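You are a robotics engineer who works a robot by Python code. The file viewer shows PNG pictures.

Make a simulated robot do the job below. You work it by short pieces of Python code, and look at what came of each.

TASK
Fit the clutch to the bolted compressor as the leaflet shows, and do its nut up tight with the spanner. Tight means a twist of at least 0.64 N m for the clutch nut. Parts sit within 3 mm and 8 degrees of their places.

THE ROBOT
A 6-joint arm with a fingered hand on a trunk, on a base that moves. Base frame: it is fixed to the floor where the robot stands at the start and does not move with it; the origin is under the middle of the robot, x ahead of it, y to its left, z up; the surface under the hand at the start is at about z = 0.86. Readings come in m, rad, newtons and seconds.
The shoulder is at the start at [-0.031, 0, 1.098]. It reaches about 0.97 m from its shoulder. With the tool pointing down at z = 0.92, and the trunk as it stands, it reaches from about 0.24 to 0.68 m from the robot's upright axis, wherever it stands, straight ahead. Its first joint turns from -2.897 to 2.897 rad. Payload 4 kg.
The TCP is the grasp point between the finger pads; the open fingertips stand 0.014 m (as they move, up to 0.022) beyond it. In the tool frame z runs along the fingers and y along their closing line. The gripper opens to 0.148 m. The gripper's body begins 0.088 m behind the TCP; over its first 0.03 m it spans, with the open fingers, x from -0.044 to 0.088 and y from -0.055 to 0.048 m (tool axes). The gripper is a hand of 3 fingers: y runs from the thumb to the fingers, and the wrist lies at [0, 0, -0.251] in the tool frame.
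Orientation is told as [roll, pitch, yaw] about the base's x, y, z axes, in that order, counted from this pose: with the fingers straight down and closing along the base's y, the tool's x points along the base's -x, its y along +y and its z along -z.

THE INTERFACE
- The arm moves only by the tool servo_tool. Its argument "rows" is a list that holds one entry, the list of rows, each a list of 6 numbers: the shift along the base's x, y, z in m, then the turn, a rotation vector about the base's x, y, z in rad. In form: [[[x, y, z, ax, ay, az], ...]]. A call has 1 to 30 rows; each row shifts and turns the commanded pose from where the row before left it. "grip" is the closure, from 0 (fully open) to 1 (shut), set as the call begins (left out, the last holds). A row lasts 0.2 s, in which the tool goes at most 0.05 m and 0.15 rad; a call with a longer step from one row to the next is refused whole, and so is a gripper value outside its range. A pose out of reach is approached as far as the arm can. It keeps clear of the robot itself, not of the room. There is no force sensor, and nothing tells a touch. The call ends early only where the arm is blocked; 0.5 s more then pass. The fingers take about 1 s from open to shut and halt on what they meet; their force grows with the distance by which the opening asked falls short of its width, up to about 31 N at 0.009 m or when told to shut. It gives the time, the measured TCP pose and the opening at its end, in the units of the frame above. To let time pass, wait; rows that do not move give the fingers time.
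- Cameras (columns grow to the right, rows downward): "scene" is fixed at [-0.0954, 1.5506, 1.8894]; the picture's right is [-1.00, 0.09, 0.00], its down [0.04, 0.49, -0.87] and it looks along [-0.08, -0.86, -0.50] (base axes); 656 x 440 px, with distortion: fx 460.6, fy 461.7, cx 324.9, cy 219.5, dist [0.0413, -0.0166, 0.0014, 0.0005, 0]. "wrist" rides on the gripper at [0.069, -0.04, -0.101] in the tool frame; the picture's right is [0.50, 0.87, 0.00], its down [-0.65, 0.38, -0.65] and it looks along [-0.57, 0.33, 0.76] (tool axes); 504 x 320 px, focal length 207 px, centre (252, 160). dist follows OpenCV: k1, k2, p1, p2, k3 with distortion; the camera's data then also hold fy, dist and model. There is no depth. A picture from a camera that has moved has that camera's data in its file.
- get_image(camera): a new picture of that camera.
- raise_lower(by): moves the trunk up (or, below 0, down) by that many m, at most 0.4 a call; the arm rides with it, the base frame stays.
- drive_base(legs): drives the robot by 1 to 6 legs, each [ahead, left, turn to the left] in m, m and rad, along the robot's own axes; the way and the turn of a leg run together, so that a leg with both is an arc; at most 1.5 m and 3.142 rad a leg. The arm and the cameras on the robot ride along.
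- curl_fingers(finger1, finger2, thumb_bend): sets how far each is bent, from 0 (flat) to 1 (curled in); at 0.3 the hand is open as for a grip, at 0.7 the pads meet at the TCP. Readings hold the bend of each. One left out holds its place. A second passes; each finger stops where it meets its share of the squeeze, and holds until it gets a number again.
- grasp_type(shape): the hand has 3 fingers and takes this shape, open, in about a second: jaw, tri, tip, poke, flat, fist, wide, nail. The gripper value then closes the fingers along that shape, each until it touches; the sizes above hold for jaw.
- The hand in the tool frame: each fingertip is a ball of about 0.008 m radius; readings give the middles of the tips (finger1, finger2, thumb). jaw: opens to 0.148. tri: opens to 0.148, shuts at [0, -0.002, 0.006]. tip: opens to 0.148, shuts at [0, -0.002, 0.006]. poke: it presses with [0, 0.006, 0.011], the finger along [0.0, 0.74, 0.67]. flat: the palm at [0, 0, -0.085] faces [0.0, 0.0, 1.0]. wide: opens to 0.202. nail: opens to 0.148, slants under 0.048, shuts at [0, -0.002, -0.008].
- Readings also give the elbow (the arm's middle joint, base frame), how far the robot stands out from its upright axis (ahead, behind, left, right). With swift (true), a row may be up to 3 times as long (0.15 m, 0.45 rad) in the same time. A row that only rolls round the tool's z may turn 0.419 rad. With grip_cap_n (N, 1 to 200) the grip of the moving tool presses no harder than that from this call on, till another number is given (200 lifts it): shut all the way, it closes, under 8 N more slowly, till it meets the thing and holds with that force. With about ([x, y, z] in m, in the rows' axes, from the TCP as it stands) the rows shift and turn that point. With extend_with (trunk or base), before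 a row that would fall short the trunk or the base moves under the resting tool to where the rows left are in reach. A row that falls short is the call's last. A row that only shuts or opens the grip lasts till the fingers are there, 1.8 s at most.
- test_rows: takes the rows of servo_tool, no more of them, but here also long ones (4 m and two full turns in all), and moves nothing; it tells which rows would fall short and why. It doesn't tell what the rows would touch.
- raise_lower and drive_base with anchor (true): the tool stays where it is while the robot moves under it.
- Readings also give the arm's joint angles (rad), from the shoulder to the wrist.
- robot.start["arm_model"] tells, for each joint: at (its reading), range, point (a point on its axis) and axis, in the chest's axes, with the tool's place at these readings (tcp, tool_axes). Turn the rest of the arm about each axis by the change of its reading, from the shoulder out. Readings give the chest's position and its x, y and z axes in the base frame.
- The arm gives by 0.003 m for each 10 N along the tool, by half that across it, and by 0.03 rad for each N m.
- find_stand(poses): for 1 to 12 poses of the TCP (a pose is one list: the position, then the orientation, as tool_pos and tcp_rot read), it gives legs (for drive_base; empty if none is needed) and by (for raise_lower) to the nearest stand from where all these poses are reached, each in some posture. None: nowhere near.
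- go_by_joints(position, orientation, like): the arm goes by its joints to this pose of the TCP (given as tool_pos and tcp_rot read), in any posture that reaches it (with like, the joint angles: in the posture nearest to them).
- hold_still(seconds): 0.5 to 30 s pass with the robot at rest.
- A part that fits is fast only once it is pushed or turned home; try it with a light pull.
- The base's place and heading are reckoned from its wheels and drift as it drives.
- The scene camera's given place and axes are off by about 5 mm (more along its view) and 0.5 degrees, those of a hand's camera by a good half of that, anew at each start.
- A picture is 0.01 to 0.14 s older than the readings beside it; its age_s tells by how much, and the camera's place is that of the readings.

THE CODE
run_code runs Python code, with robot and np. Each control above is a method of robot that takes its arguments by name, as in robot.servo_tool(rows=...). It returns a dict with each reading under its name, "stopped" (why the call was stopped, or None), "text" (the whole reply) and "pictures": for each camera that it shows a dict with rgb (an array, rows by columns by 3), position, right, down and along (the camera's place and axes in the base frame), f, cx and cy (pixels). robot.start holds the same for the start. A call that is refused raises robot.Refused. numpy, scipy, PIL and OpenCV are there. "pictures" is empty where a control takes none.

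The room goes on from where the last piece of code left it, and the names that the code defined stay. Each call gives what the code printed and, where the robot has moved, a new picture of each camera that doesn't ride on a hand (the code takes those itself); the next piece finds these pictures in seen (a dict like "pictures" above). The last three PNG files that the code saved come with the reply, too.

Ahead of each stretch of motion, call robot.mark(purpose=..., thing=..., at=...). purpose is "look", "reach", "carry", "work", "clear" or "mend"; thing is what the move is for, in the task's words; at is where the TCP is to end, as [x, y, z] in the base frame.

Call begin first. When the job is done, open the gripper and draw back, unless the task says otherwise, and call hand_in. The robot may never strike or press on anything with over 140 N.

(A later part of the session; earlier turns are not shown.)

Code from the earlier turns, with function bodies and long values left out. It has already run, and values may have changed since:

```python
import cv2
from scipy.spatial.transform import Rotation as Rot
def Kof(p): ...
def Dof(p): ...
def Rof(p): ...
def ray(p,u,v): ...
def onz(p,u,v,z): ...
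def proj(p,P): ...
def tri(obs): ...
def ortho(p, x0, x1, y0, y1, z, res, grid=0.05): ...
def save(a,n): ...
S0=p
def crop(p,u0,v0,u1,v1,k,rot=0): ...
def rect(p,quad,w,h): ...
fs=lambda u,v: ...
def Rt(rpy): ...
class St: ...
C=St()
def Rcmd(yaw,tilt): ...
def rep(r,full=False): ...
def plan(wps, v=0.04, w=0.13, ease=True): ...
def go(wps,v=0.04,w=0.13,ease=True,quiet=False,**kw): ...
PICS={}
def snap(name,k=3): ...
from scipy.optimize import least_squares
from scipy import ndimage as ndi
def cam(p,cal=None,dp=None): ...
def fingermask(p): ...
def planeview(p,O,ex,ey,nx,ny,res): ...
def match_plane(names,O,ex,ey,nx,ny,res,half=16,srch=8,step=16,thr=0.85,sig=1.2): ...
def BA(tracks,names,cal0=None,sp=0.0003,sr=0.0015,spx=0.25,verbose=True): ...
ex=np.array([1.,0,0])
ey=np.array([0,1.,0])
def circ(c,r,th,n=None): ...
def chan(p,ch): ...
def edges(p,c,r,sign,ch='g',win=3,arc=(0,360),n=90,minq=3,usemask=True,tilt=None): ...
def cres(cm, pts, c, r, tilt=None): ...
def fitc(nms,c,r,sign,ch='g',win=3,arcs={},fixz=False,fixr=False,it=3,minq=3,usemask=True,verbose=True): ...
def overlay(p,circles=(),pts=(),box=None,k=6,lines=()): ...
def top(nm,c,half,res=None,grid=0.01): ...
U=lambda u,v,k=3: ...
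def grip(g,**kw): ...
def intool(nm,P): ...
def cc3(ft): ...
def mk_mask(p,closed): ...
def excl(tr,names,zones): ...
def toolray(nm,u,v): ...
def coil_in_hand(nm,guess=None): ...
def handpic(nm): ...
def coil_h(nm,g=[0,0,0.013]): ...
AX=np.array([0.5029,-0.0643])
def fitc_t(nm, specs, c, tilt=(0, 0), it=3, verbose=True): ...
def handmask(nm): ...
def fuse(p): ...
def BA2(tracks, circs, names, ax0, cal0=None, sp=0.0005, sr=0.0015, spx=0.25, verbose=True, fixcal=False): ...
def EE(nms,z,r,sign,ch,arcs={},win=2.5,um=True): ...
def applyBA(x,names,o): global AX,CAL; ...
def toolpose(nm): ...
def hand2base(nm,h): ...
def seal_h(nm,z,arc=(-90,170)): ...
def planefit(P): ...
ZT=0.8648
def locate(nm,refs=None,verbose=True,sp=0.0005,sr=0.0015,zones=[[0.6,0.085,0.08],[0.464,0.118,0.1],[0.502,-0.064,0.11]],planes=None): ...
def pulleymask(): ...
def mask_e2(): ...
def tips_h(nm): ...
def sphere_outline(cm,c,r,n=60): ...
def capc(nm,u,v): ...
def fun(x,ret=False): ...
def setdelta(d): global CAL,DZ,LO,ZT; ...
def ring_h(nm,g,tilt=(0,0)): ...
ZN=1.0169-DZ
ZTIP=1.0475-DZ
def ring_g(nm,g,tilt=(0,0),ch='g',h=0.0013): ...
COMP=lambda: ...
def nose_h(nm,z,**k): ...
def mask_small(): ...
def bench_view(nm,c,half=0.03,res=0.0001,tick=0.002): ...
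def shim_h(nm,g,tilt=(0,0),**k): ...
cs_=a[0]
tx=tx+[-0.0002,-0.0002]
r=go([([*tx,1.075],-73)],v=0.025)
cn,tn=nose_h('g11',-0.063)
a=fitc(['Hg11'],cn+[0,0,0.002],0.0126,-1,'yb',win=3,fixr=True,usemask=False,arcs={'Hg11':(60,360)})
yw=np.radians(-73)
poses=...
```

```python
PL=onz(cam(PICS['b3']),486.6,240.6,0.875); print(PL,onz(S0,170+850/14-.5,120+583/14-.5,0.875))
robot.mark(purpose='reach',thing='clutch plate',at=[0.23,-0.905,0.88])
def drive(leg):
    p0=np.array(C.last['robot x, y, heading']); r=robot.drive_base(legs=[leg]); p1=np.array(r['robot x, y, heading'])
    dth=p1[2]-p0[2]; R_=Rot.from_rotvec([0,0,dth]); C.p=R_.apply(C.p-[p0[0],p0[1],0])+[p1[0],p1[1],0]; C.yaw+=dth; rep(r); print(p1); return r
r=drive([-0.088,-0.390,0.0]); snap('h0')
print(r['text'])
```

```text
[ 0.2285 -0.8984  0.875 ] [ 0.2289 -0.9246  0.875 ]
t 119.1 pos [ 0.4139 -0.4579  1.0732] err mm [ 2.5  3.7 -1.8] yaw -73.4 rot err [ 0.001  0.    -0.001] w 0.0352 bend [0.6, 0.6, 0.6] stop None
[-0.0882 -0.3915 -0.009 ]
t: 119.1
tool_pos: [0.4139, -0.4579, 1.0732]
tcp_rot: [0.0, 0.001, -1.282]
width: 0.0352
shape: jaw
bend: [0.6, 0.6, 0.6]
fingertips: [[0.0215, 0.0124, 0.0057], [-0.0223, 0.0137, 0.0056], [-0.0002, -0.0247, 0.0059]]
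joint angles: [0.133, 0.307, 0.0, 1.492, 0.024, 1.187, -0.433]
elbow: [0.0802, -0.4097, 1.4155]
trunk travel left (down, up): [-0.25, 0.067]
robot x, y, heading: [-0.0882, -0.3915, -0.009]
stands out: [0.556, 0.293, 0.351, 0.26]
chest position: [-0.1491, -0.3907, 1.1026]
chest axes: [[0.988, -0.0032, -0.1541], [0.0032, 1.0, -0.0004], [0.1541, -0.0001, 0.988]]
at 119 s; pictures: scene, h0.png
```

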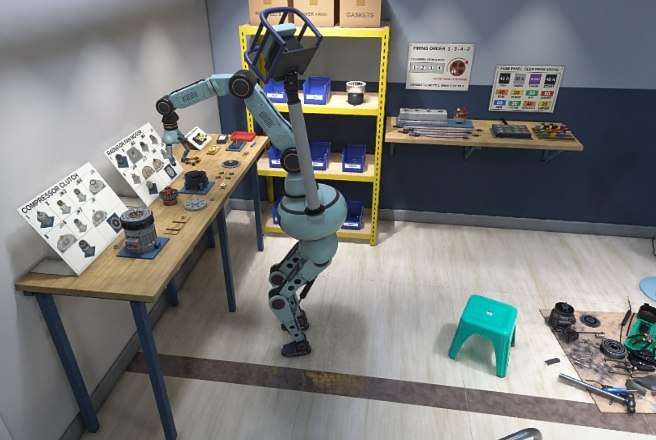

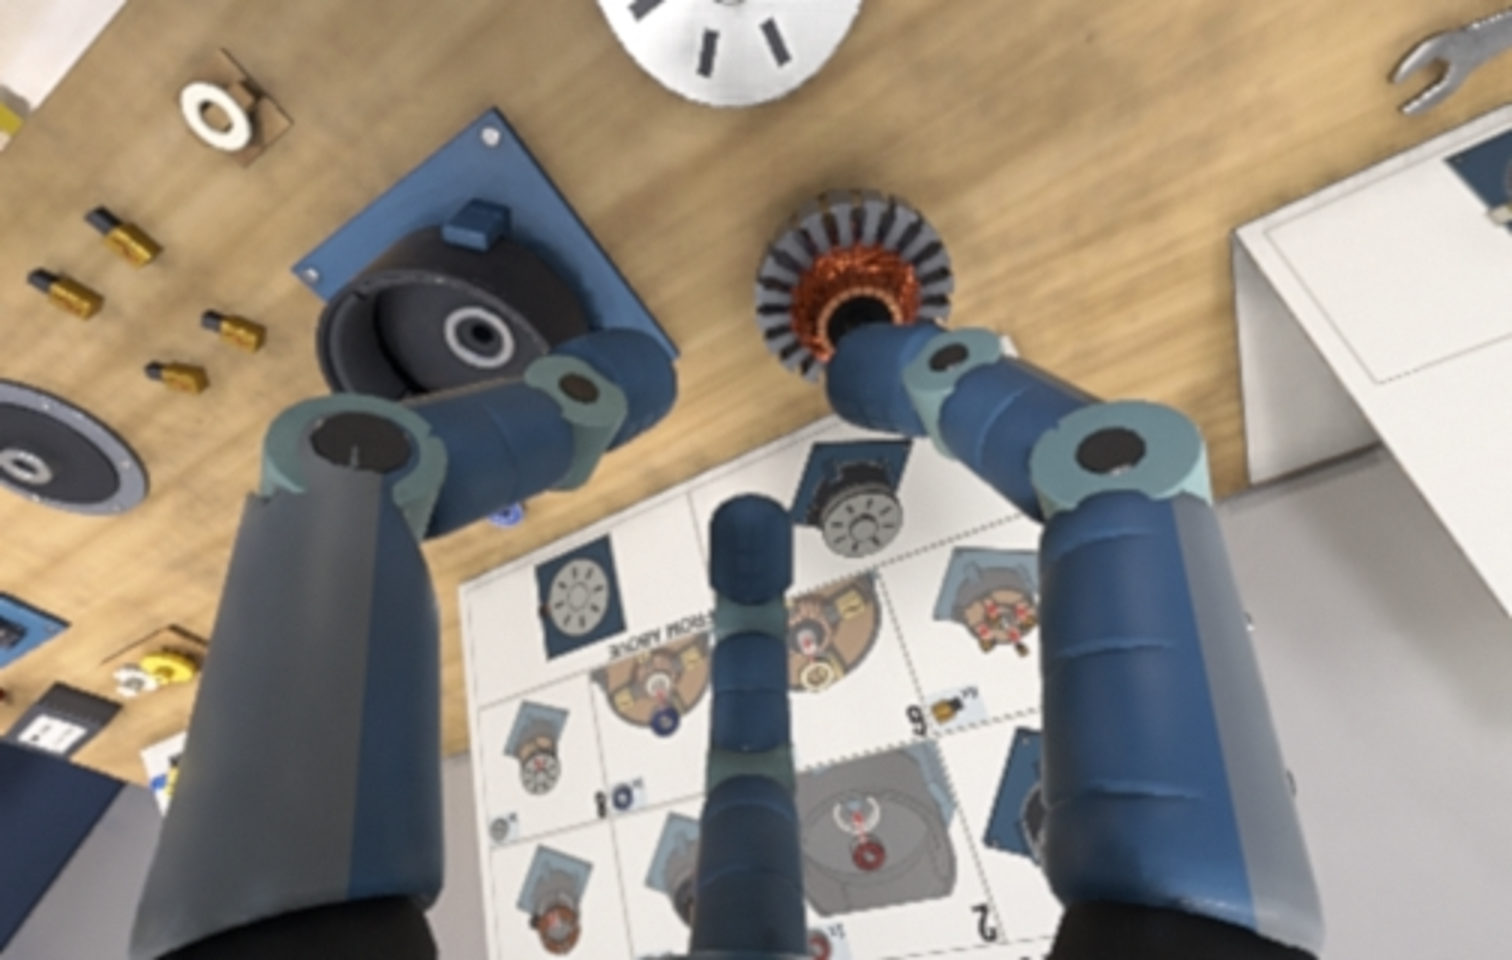

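```python
C.p=np.array([0.4139,-0.4584,1.074]); C.yaw=-1.279
fuse(PICS['h0']); PL=onz(cam(PICS['h0']),*U(22,465),0.877); print(PL)
r=go([([0.27,-0.82,1.02],-88)],v=0.048,grip=0.62,grip_cap_n=200); snap('h1')
fuse(PICS['h1'])
```

```text
[ 0.2291 -0.8932  0.877 ]
t 121.6 pos [ 0.2683 -0.819   1.0176] err mm [-1.7  1.  -2.4] yaw -88.0 rot err [ 0.    -0.003  0.003] w 0.0559 bend [0.55, 0.55, 0.54] stop None
at 122 s; pictures: scene, h1.png
```

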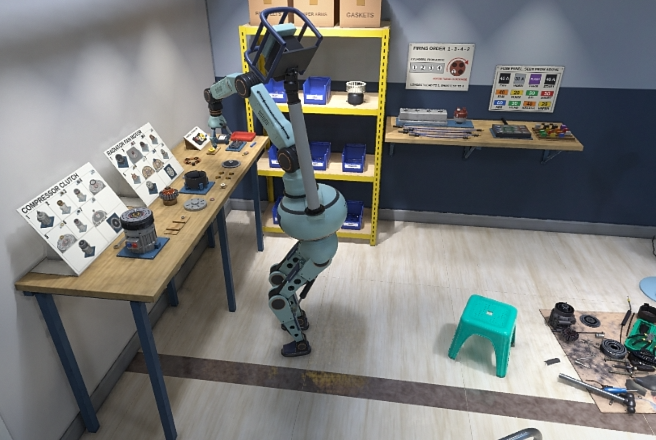

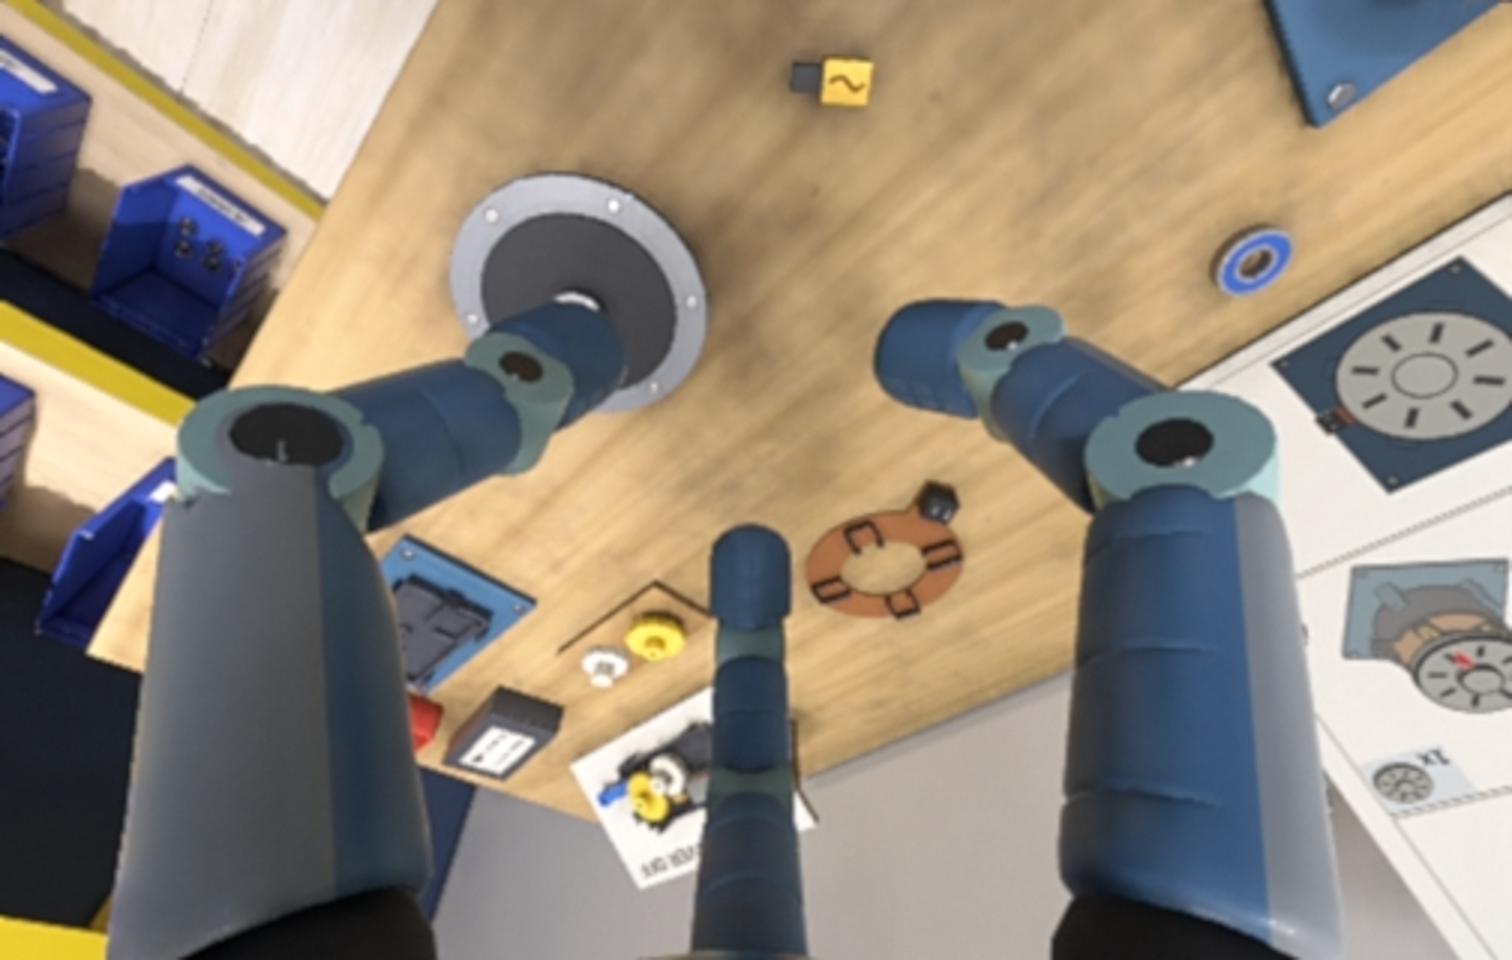

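```python
def mask_g(nm):
    m=np.zeros((320,504),np.uint8)
    cv2.fillPoly(m,[np.array([[30,320],[55,128],[150,108],[185,96],[212,108],[210,135],[128,180],[148,320]]),np.array([[226,320],[233,171],[268,171],[272,320]]),np.array([[347,320],[358,172],[322,143],[288,132],[290,100],[355,98],[430,135],[452,320]])],1); PICS[nm]['mask']=m>0
mask_g('h1'); PICS['h0']['mask']=mask_small()
g=onz(cam(PICS['h1']),*U(578,300),0.865); print(g)
pd=fitc(['h0','h1'],g,0.04,1,'g',win=5); 
pd=fitc(['h0','h1'],pd[0],pd[1],1,'g',win=2); PL=pd[0]
r=go([([PL[0]+0.003,PL[1]+0.004,0.97],-88),([PL[0]+0.0008,PL[1]-0.0005,0.925],-88)],v=0.035); snap('h2'); fuse(PICS['h2']); mask_g('h2')
save(crop(PICS['h2'],180,50,320,170,10),'o1.png')
```

```text
[ 0.2264 -0.8898  0.865 ]
c [ 0.2297 -0.8944  0.8653] r 0.0413 {'h0': (56, 0.21), 'h1': (61, 0.11)}
c [ 0.2297 -0.8944  0.8653] r 0.0413 {'h0': (56, 0.17), 'h1': (61, 0.12)}
t 123.1 pos [ 0.2293 -0.896   0.9229] err mm [-1.2 -1.1 -2.1] yaw -88.0 rot err [ 0.    -0.003  0.003] w 0.0559 bend [0.55, 0.55, 0.54] stop None
at 123 s; pictures: scene, h2.png, o1.png
```

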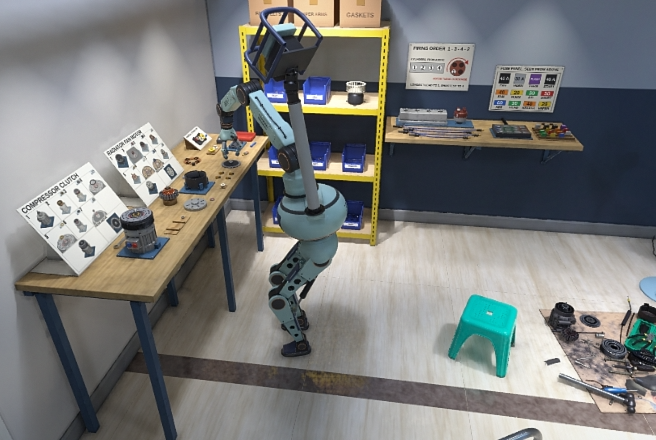

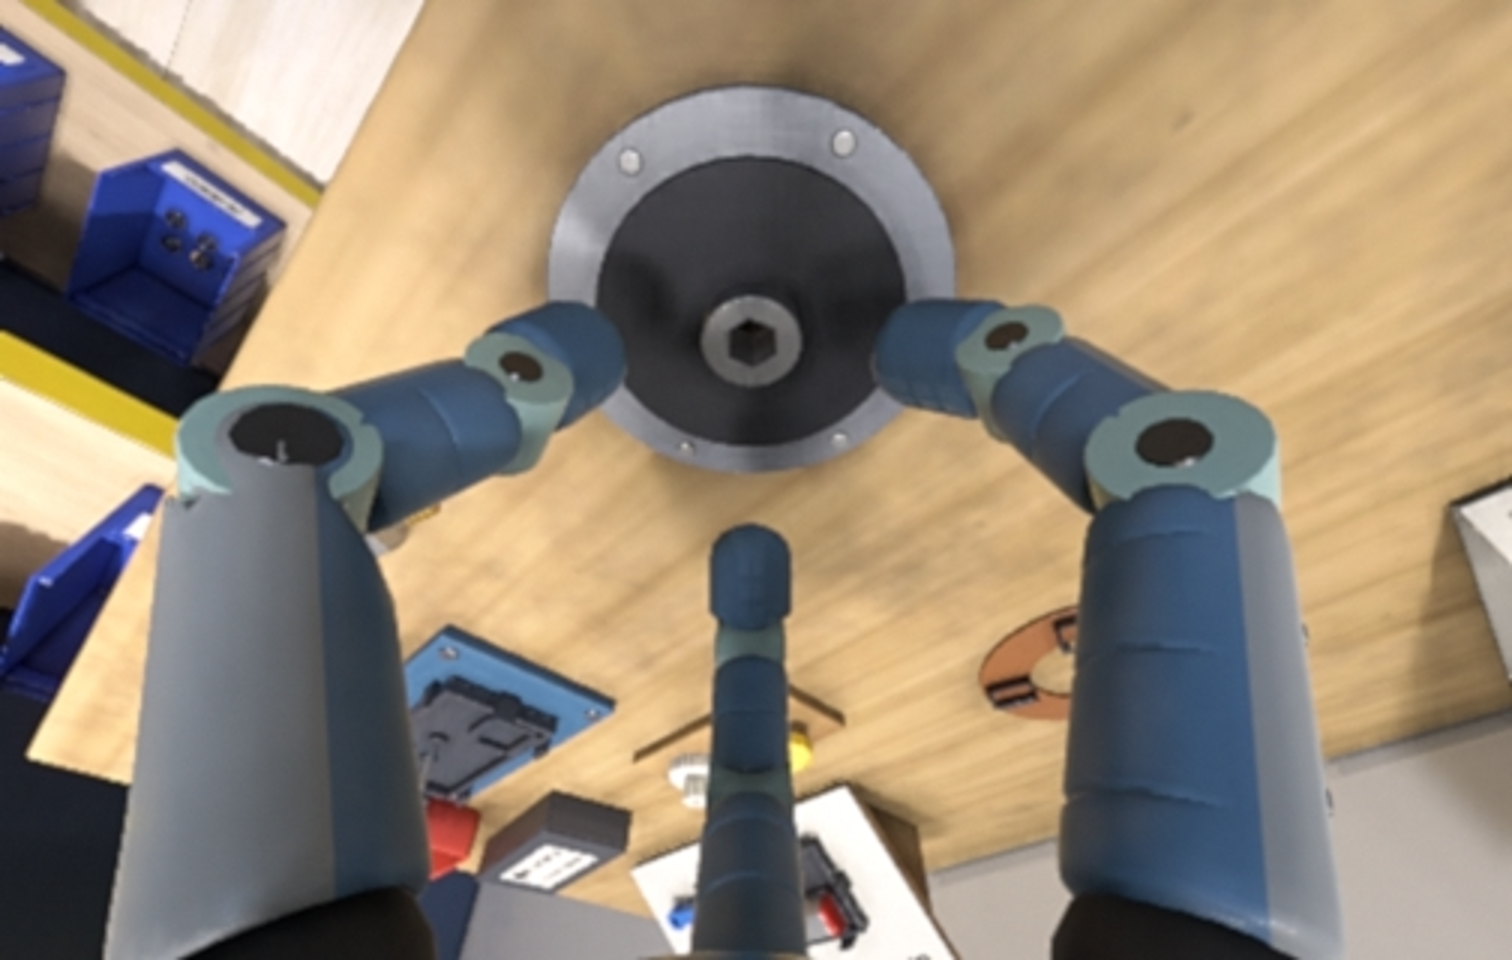

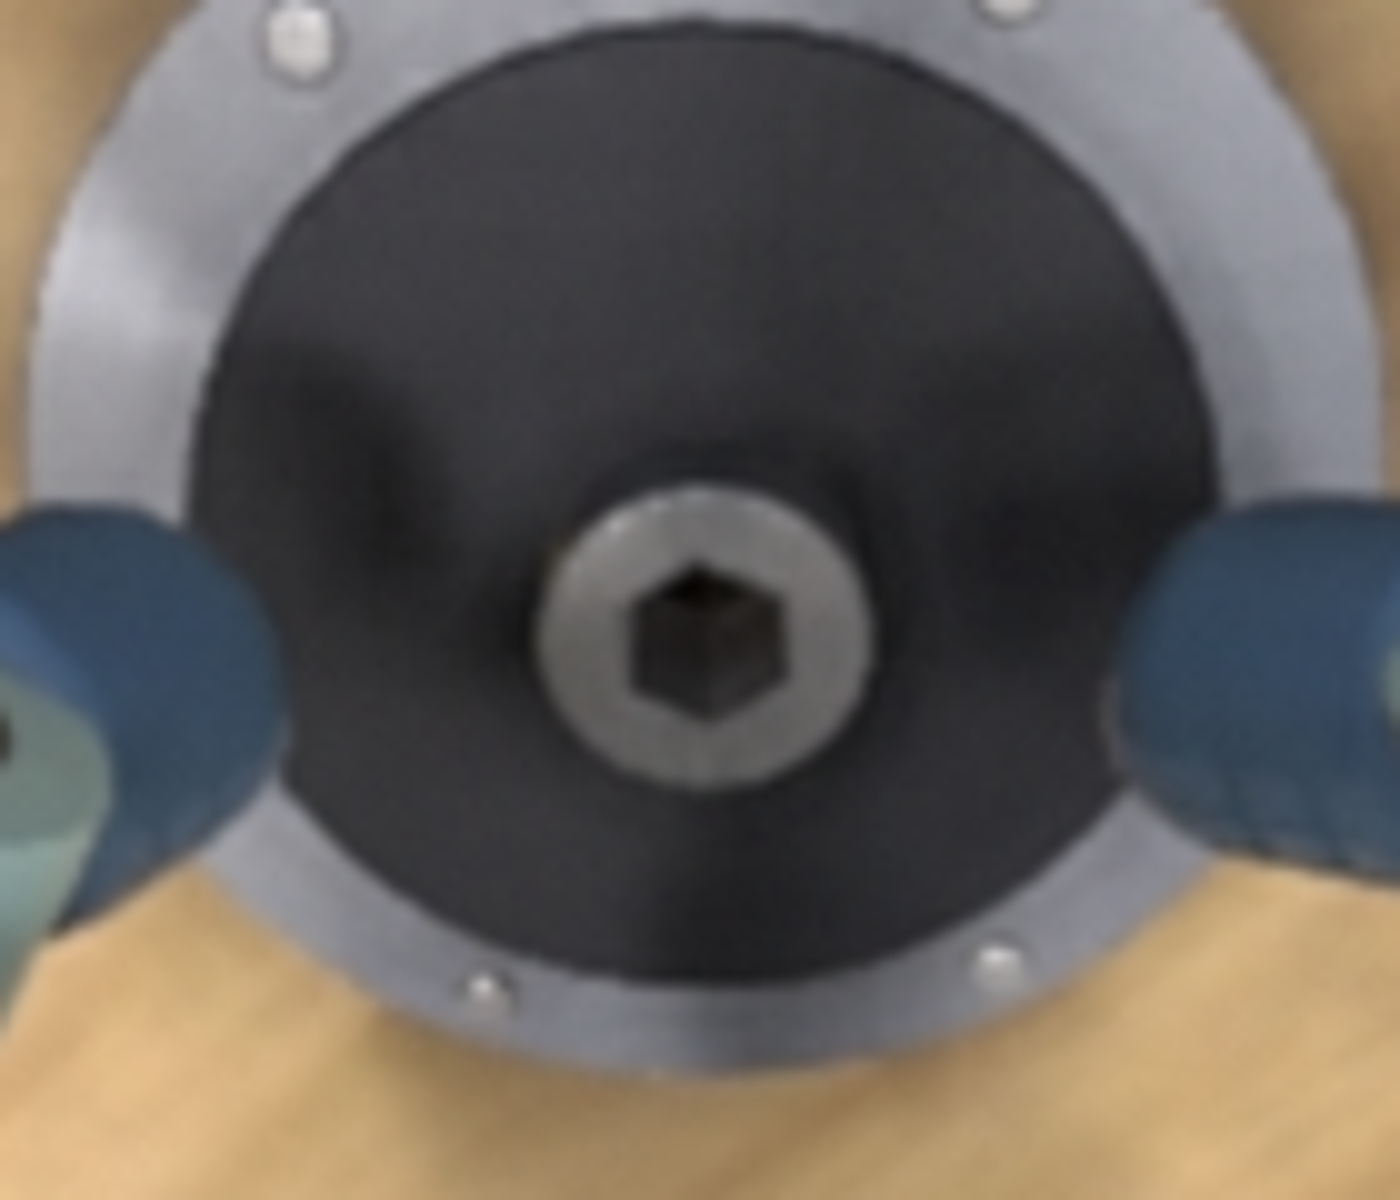

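```python
names=['h0','h1','h2']
TP=match_plane(names,np.array([0.1,-1.1,ZT]),ex,ey,400,600,0.001,thr=0.8,step=12); print(len(TP))
def EE2(nms,c,r,sign,ch,arcs={},win=2.5): return dict(z=c[2],r=r,E={n:edges(PICS[n],c,r,sign,ch,win,arcs.get(n,(0,360))) for n in nms})
pd=fitc(names,pd[0],pd[1],1,'g',win=3)
po=fitc(names,pd[0]-[0,0,0.001],0.055,1,'yb',win=3)
hb=fitc(['h0','h2'],np.r_[pd[0][:2],0.878],0.0125,-1,'g',win=4)
CP=[EE2(names,pd[0],pd[1],1,'g'),EE2(names,po[0],po[1],1,'yb'),EE2(['h0','h2'],hb[0],hb[1],-1,'g')]
x,X,o=BA2(TP,CP,names,pd[0][:2],fixcal=True); print(np.percentile(X[:,2],[25,50,75]))
for i,nm in enumerate(names): PICS[nm]['dp']=x[6+6*i:12+6*i].copy()
PL=x[o:o+2]; ZH=x[o+6]
def hexpts(c,R,a): 
    th=np.radians(a+60*np.arange(7)); return np.c_[c[0]+R*np.cos(th),c[1]+R*np.sin(th),np.full(7,c[2])]
def fithex(nm,c,R,a,sign,ch='g',sides=range(6),it=3,win=2,fixc=False,verbose=True,minq=2):
    p=PICS[nm];cm=cam(p);g=ndi.gaussian_filter(chan(p,ch),0.4);c=np.array(c,float);s=np.arange(-win,win+.01,.1)
    for k in range(it):
        H=hexpts(c,R,a);obs=[]
        for i in sides:
            uv=proj(cm,H[i:i+2]);d=uv[1]-uv[0];nr=np.array([d[1],-d[0]])/np.linalg.norm(d);nr*=np.sign(nr@(uv.mean(0)-proj(cm,c)[0]))
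            for f_ in np.linspace(.2,.8,7):
                q=uv[0]+f_*d+s[:,None]*nr;v=np.gradient(ndi.map_coordinates(g,[q[:,1],q[:,0]],order=3),.1)*sign;j=v.argmax()
                if 0<j<len(s)-1 and v[j]>minq: obs.append((i,onz(cm,*q[j],c[2])[:2]))
        I=np.array([o_[0] for o_ in obs]);Q=np.array([o_[1] for o_ in obs]);c0=c[:2].copy()
        def fun(x):
            th=np.radians(x[3]+30+60*I);return np.r_[((Q-x[:2])*np.c_[np.cos(th),np.sin(th)]).sum(1)-x[2]*0.8660254,(x[:2]-c0)*(100 if fixc else .01)]*1000
        s_=least_squares(fun,np.r_[c[:2],R,a],loss='cauchy',f_scale=.15,x_scale=[.001,.001,.001,1]);c[:2]=s_.x[:2];R=s_.x[2];a=s_.x[3]
    if verbose: print(nm,'hex c',c,'AF %.2f mm'%(R*1732.05),'corner dir %.1f'%a,'n',len(I),'res %.2f'%np.median(np.abs(s_.fun)))
    return c,R,a
cm=cam(PICS['h2']); q=onz(cm,180+702/10-.5,50+560/10-.5,ZH)-np.r_[PL,ZH]; a0=np.degrees(np.arctan2(q[1],q[0]))
hx=fithex('h2',np.r_[PL,ZH],0.0069,a0,1)
for u,v in((630,160),(843,143),(687,447),(839,438)):
    q=onz(cm,*U(u,v),0.865)[:2]-PL; print(np.degrees(np.arctan2(q[1],q[0]))%60,np.hypot(*q))
sh=[fithex(n,np.r_[AX,ZN+0.0005],0.0068,-12.9,1,sides=sd) for n,sd in (('a2',[3,4]),('e0',[0,1]),('d0',[0,1]),('f7',[2]))]
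save(np.hstack([overlay(PICS['h2'],[(np.r_[PL,ZH],x[o+7])],lines=[hexpts(*hx)],box=(225,85,275,135),k=12),overlay(PICS['a2'],lines=[hexpts(np.r_[AX,ZN+0.0005],0.0068,-12.9),hexpts(np.r_[AX,1.0275],0.0068,-12.9)],box=(310,0,360,50),k=12),overlay(PICS['e0'],lines=[hexpts(np.r_[AX,ZN+0.0005],0.0068,-12.9),hexpts(np.r_[AX,1.0275],0.0068,-12.9)],box=(225,80,275,130),k=12)]),'o1.png')
```

```text
69
c [ 0.2301 -0.8948  0.8656] r 0.0415 {'h0': (56, 0.2), 'h1': (60, 0.35), 'h2': (69, 0.1)}
c [ 0.2301 -0.8947  0.8631] r 0.0547 {'h0': (55, 0.41), 'h1': (66, 0.56), 'h2': (69, 0.19)}
c [ 0.2302 -0.8945  0.8761] r 0.0128 {'h0': (65, 0.29), 'h2': (90, 0.1)}
cal [ 0.9099 -3.421   4.5445 -6.9098  4.9999 -2.755 ] +- [0.001 0.001 0.001 0.001 0.001 0.001] med err 0.06916386104628977
h0 46 [-0.23 -0.04 -0.03  1.99  0.12  0.45]
h1 67 [ 0.48 -0.04  0.47  0.71 -0.61 -0.73]
h2 34 [-0.25  0.09 -0.43  2.4   1.43 -0.21]
axis [ 0.2301 -0.8947] [0.3499 0.5185] circles [[0.8647 0.0414]
 [0.8617 0.0549]
 [0.875  0.0128]] {(0, 'h0'): 0.21, (0, 'h1'): 0.12, (0, 'h2'): 0.18, (1, 'h0'): 0.44, (1, 'h1'): 0.18, (1, 'h2'): 0.17, (2, 'h0'): 0.24, (2, 'h2'): 0.07}
[0.8566 0.857  0.8578]
h2 hex c [ 0.2302 -0.8946  0.875 ] AF 12.24 mm corner dir 127.5 n 42 res 0.08
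36.18777376597845 0.04907645206917317
37.47977389289511 0.04877959193044449
36.06178874618696 0.04618482323118909
37.64559471468363 0.04649147346667936
a2 hex c [ 0.5022 -0.0644  1.0116] AF 10.99 mm corner dir -13.6 n 14 res 0.01
e0 hex c [ 0.5027 -0.0648  1.0116] AF 10.32 mm corner dir -14.2 n 14 res 0.09
d0 hex c [ 0.5025 -0.0646  1.0116] AF 10.78 mm corner dir -11.1 n 14 res 0.01
f7 hex c [ 0.5022 -0.0644  1.0116] AF 11.55 mm corner dir -11.0 n 6 res 0.04
at 123 s; pictures: o1.png
```

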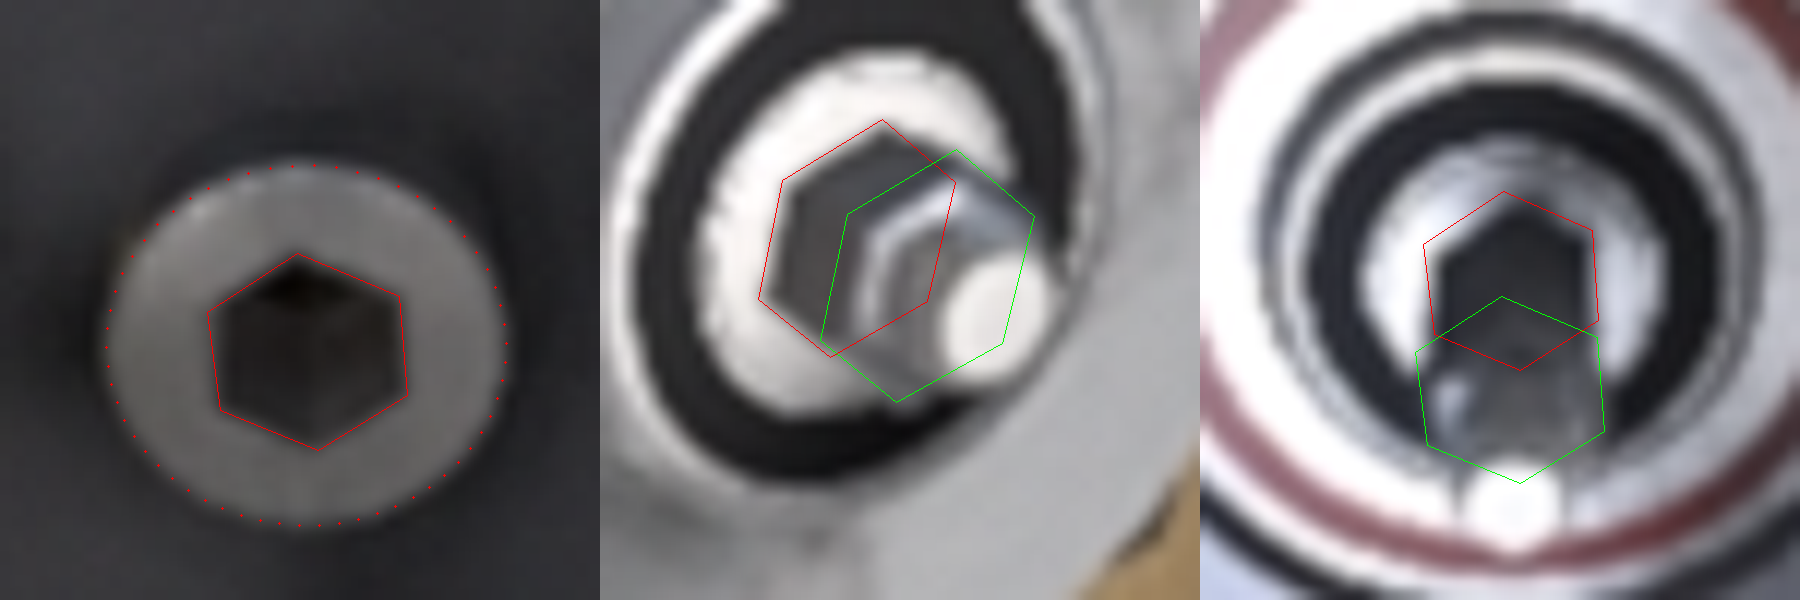

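```python
def plate_h(nm,z,**k): return fitc_t(handpic(nm),[(0,0.0414,1,'g',(-40,260)),(0.0103,0.0128,-1,'g',(170,250))],[0,0,z],**k)
c,t=plate_h('h2',-0.058)
T,_=toolpose('h2'); print(T-C.p)
plx=C.p[:2]+PL-T[:2]
r=go([([*plx,0.895],-88),([*plx,0.8865],-88)],v=0.012,grip=0.75); print(r['fingertips']); snap('h3',0); c,t=plate_h('h3',-0.019)
save(crop(PICS['h3'],150,50,350,220,7),'o1.png')
```

```text
Hh2 c mm [  0.37   0.64 -57.6 ] tilt deg [-0.05 -0.42] n [80, 90] res 0.1
[-0.0012  0.0005 -0.0025]
t 124.5 pos [ 0.2301 -0.8958  0.8839] err mm [-1.2 -0.6 -2.6] yaw -88.0 rot err [ 0.    -0.003  0.003] w 0.036 bend [0.6, 0.6, 0.6] stop None
[[0.0233, 0.0126, 0.0057], [-0.0222, 0.013, 0.0053], [0.0007, -0.0261, 0.0051]]
Hh3 c mm [ -0.24  -0.79 -18.49] tilt deg [-0.02 -0.34] n [70, 90] res 0.1
at 125 s; pictures: scene, o1.png
```

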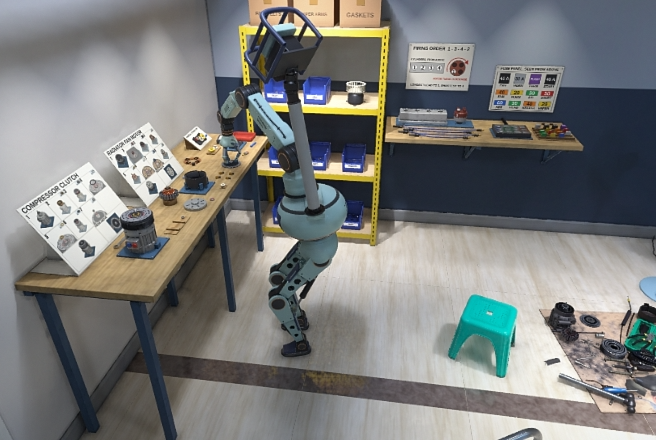

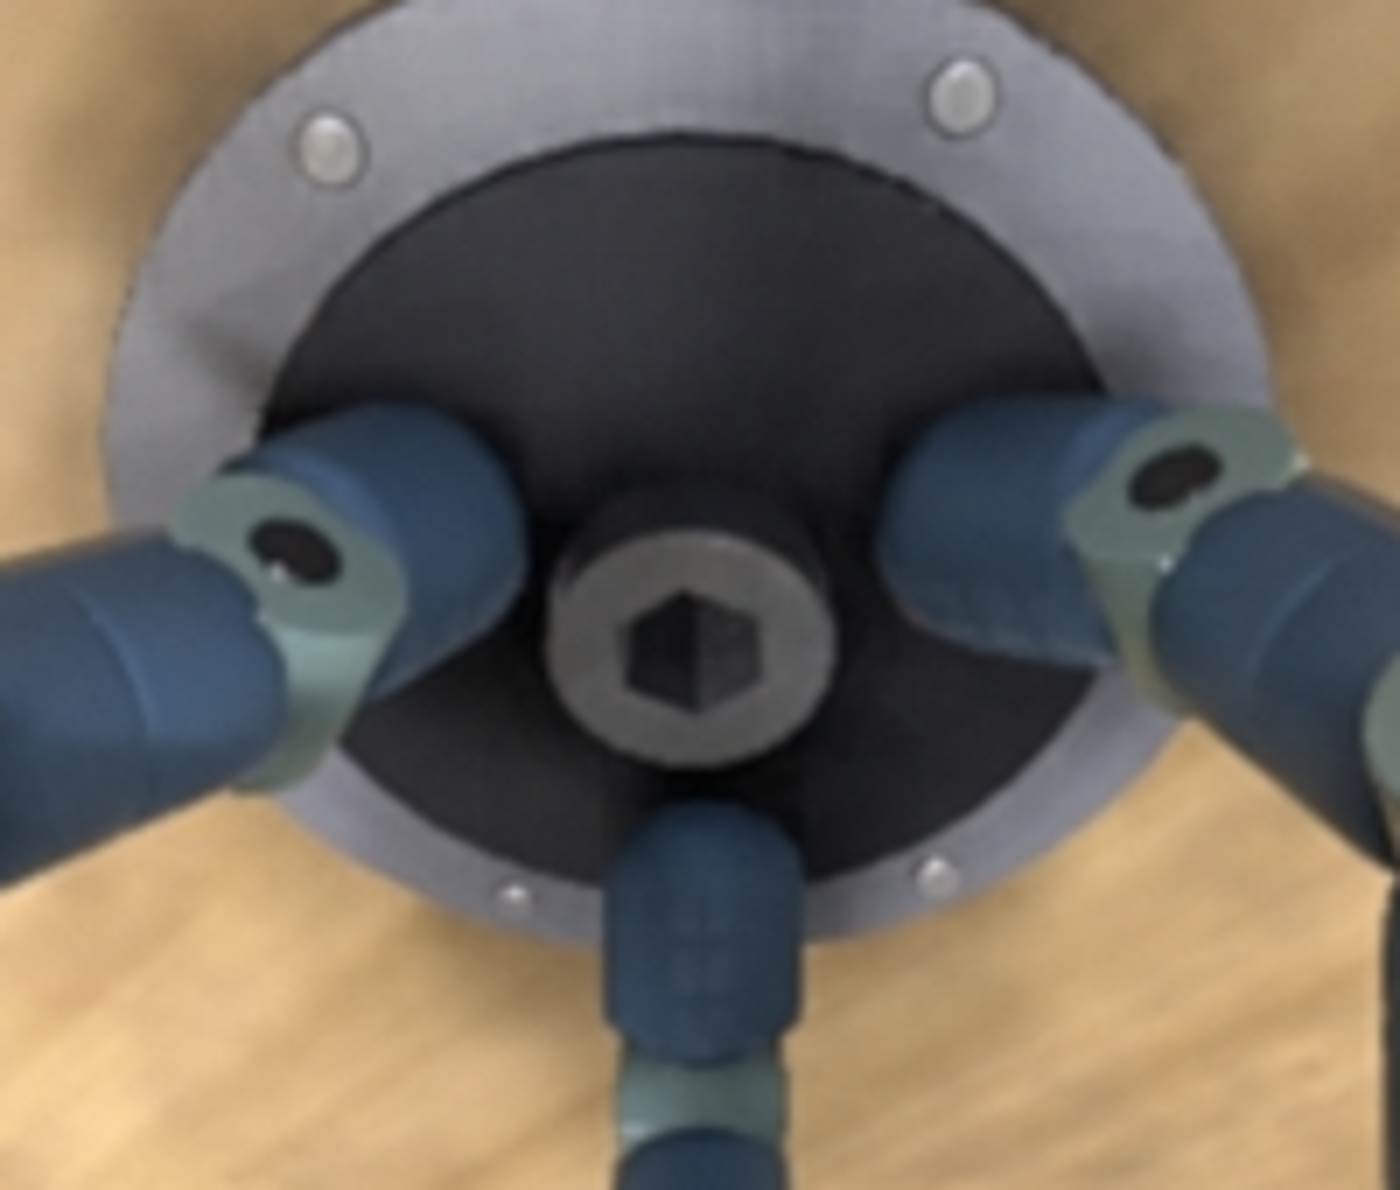

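```python
plx=plx+[-0.0006,0.0002]
r=go([([*plx,0.8835],-88)],v=0.0015,ease=False); print(r['fingertips']); snap('h4',0); c,t=plate_h('h4',-0.016)
r=grip(1.0,grip_cap_n=12); r=robot.hold_still(seconds=0.5); rep(r); print(r['fingertips']); snap('h5',0); c,t=plate_h('h5',-0.016)
save(crop(PICS['h5'],150,50,350,220,7),'o1.png')
```

```text
t 125.6 pos [ 0.2295 -0.8938  0.8841] err mm [-1.2  1.2  0.6] yaw -88.0 rot err [-0.001 -0.004  0.001] w 0.037 bend [0.6, 0.6, 0.6] stop None
[[0.0233, 0.0126, 0.0057], [-0.0222, 0.013, 0.0053], [0.0007, -0.0261, 0.0051]]
Hh4 c mm [ -0.13  -0.17 -18.07] tilt deg [-0.11 -0.33] n [69, 90] res 0.01
t 126.3 pos [ 0.2288 -0.8947  0.884 ] err mm [-1.9  0.3  0.5] yaw -88.0 rot err [-0.002 -0.001  0.004] w 0.0229 bend [0.64, 0.63, 0.64] stop None
[[0.0176, 0.0106, 0.0055], [-0.0168, 0.0107, 0.0058], [-0.0005, -0.0197, 0.0057]]
t 126.8 pos [ 0.2299 -0.8939  0.8846] err mm [-0.8  1.1  1.1] yaw -88.0 rot err [-0.001 -0.     0.003] w 0.0221 bend [0.65, 0.65, 0.64] stop None
[[0.0158, 0.0091, 0.0048], [-0.0163, 0.0093, 0.0062], [-0.0006, -0.0181, 0.006]]
Hh5 c mm [  0.89   0.59 -17.94] tilt deg [ 0.13 -0.36] n [63, 89] res 0.1
at 127 s; pictures: scene, o1.png
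```

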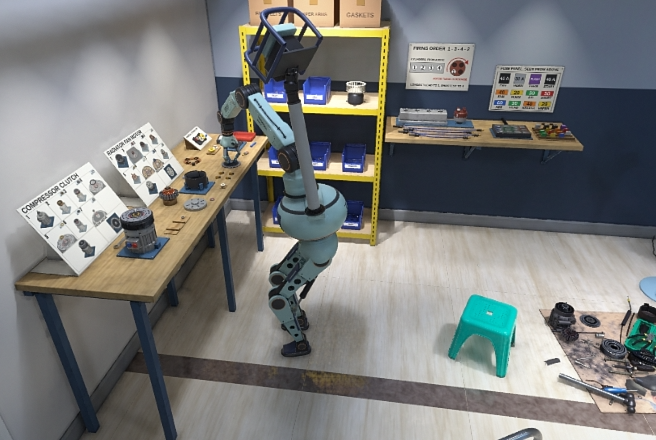

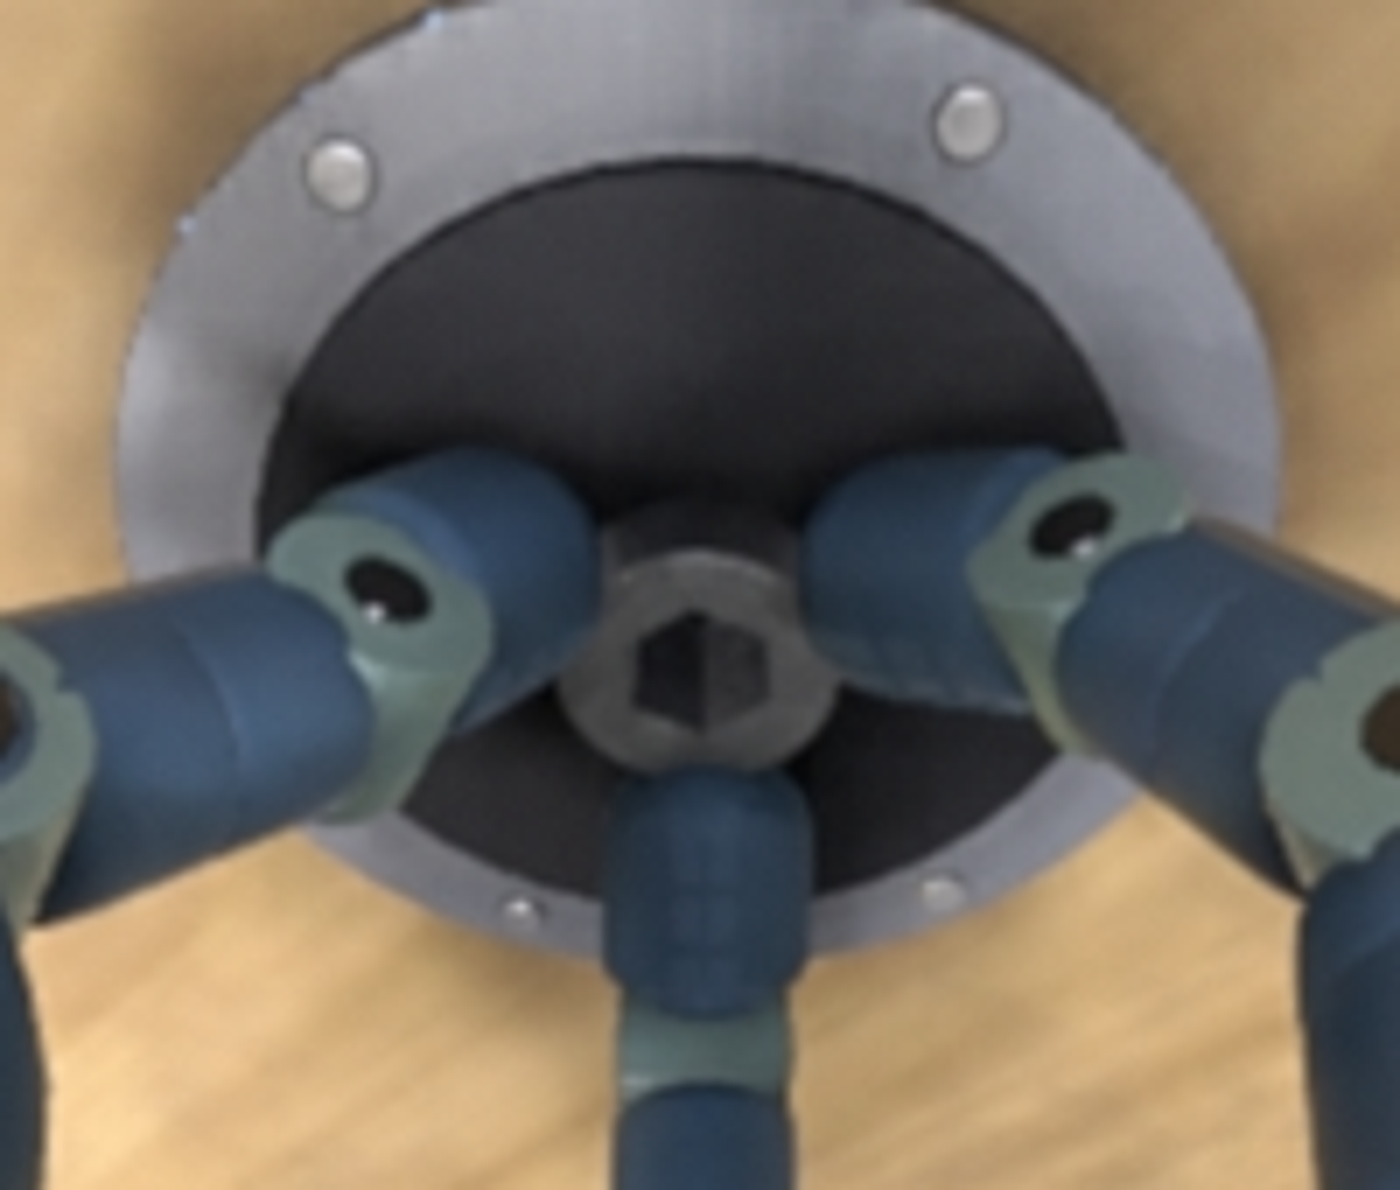

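```python
robot.mark(purpose='carry',thing='clutch plate',at=[0.5022,-0.0644,1.035])
r=go([([*plx,0.893],-88)],v=0.002,ease=False); print(r['fingertips']); snap('h6',0); c,t=plate_h('h6',-0.018)
r=robot.hold_still(seconds=1.5); rep(r); print(r['fingertips']); snap('h7',0); c,t=plate_h('h7',-0.018)
save(crop(PICS['h7'],150,50,350,220,7),'o1.png')
```

```text
t 128.3 pos [ 0.2295 -0.8948  0.8905] err mm [-1.2  0.2 -2.5] yaw -88.0 rot err [-0.001 -0.002  0.003] w 0.0173 bend [0.72, 0.72, 0.66] stop None
[[0.0054, 0.0018, 0.0008], [-0.0057, 0.0036, -0.0003], [0.0003, -0.0086, 0.0021]]
Hh6 c mm [  2.47  -0.09 -22.47] tilt deg [ 1.97 -6.03] n [59, 74] res 0.11
t 130.0 pos [ 0.2296 -0.8944  0.8941] err mm [-1.1  0.6  1.1] yaw -88.0 rot err [-0.003 -0.005  0.004] w 0.0002 bend [0.7, 0.71, 0.7] stop None
[[0.007, 0.0024, 0.006], [-0.0052, 0.0038, 0.0052], [-0.0009, -0.0064, 0.0058]]
Hh7 c mm [ -0.05  -0.09 -17.6 ] tilt deg [ 5.75 -2.87] n [52, 15] res 0.28
at 130 s; pictures: scene, o1.png
```

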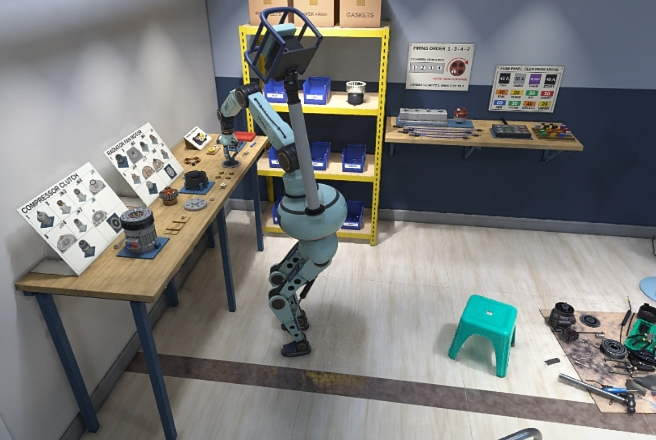

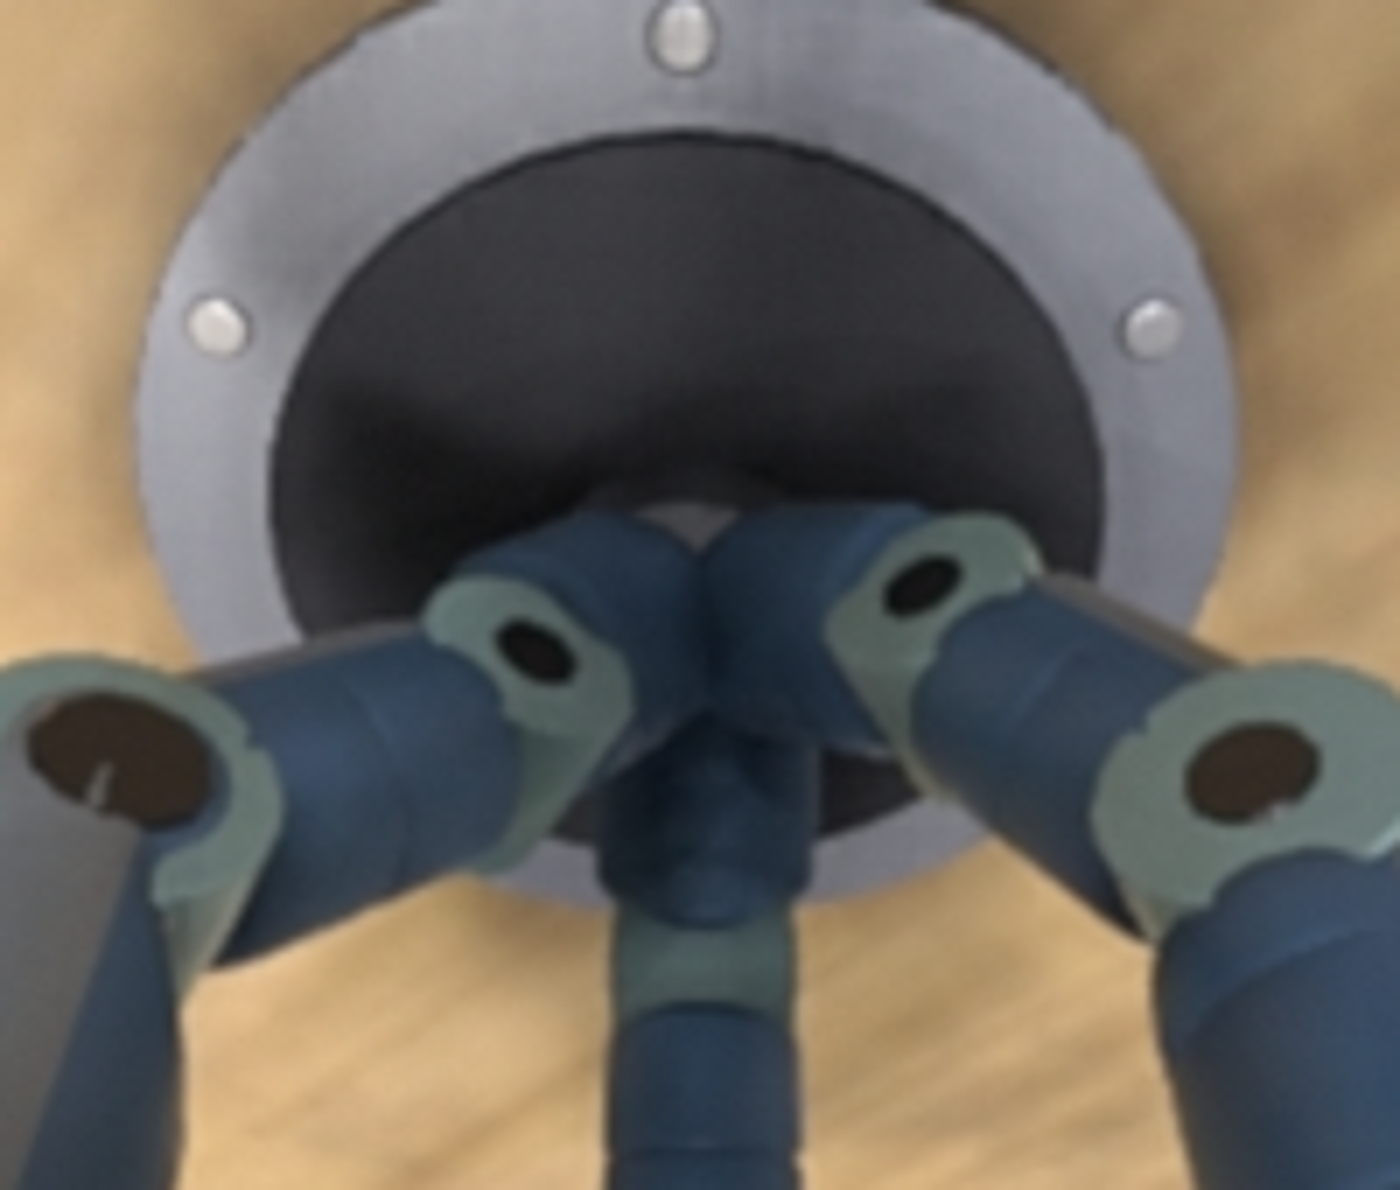

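```python
robot.mark(purpose='mend',thing='clutch plate',at=[*plx,0.871])
r=go([([*plx,0.900],-88)],v=0.004,ease=False)
r=robot.grasp_type(shape='nail'); rep(r); snap('h8')
c,t=plate_h('h8',-0.032); hx=fithex('Hh8',c+[0,0,0.0103],0.007,60,1)
save(overlay(PICS['Hh8'],[(c,0.0414,t),(c+[0,0,0.0103],0.0128,t)],lines=[hexpts(*hx)],box=(150,20,350,190),k=7),'o1.png')
```

```text
t 130.8 pos [ 0.2293 -0.8948  0.8986] err mm [-1.4  0.2 -1.4] yaw -88.0 rot err [-0.003 -0.003  0.004] w 0.0002 bend [0.71, 0.71, 0.7] stop None
t 131.7 pos [ 0.2293 -0.8947  0.8986] err mm [-1.4  0.3 -1.4] yaw -88.0 rot err [-0.003 -0.003  0.004] w 0.1361 bend [0.34, 0.32, 0.33] stop None
Hh8 c mm [  2.25  -0.07 -32.7 ] tilt deg [-0.   -0.34] n [90, 90] res 0.09
Hh8 hex c [ 0.0022 -0.0001 -0.0224] AF 12.33 mm corner dir 60.0 n 42 res 0.01
at 132 s; pictures: scene, h8.png, o1.png
```

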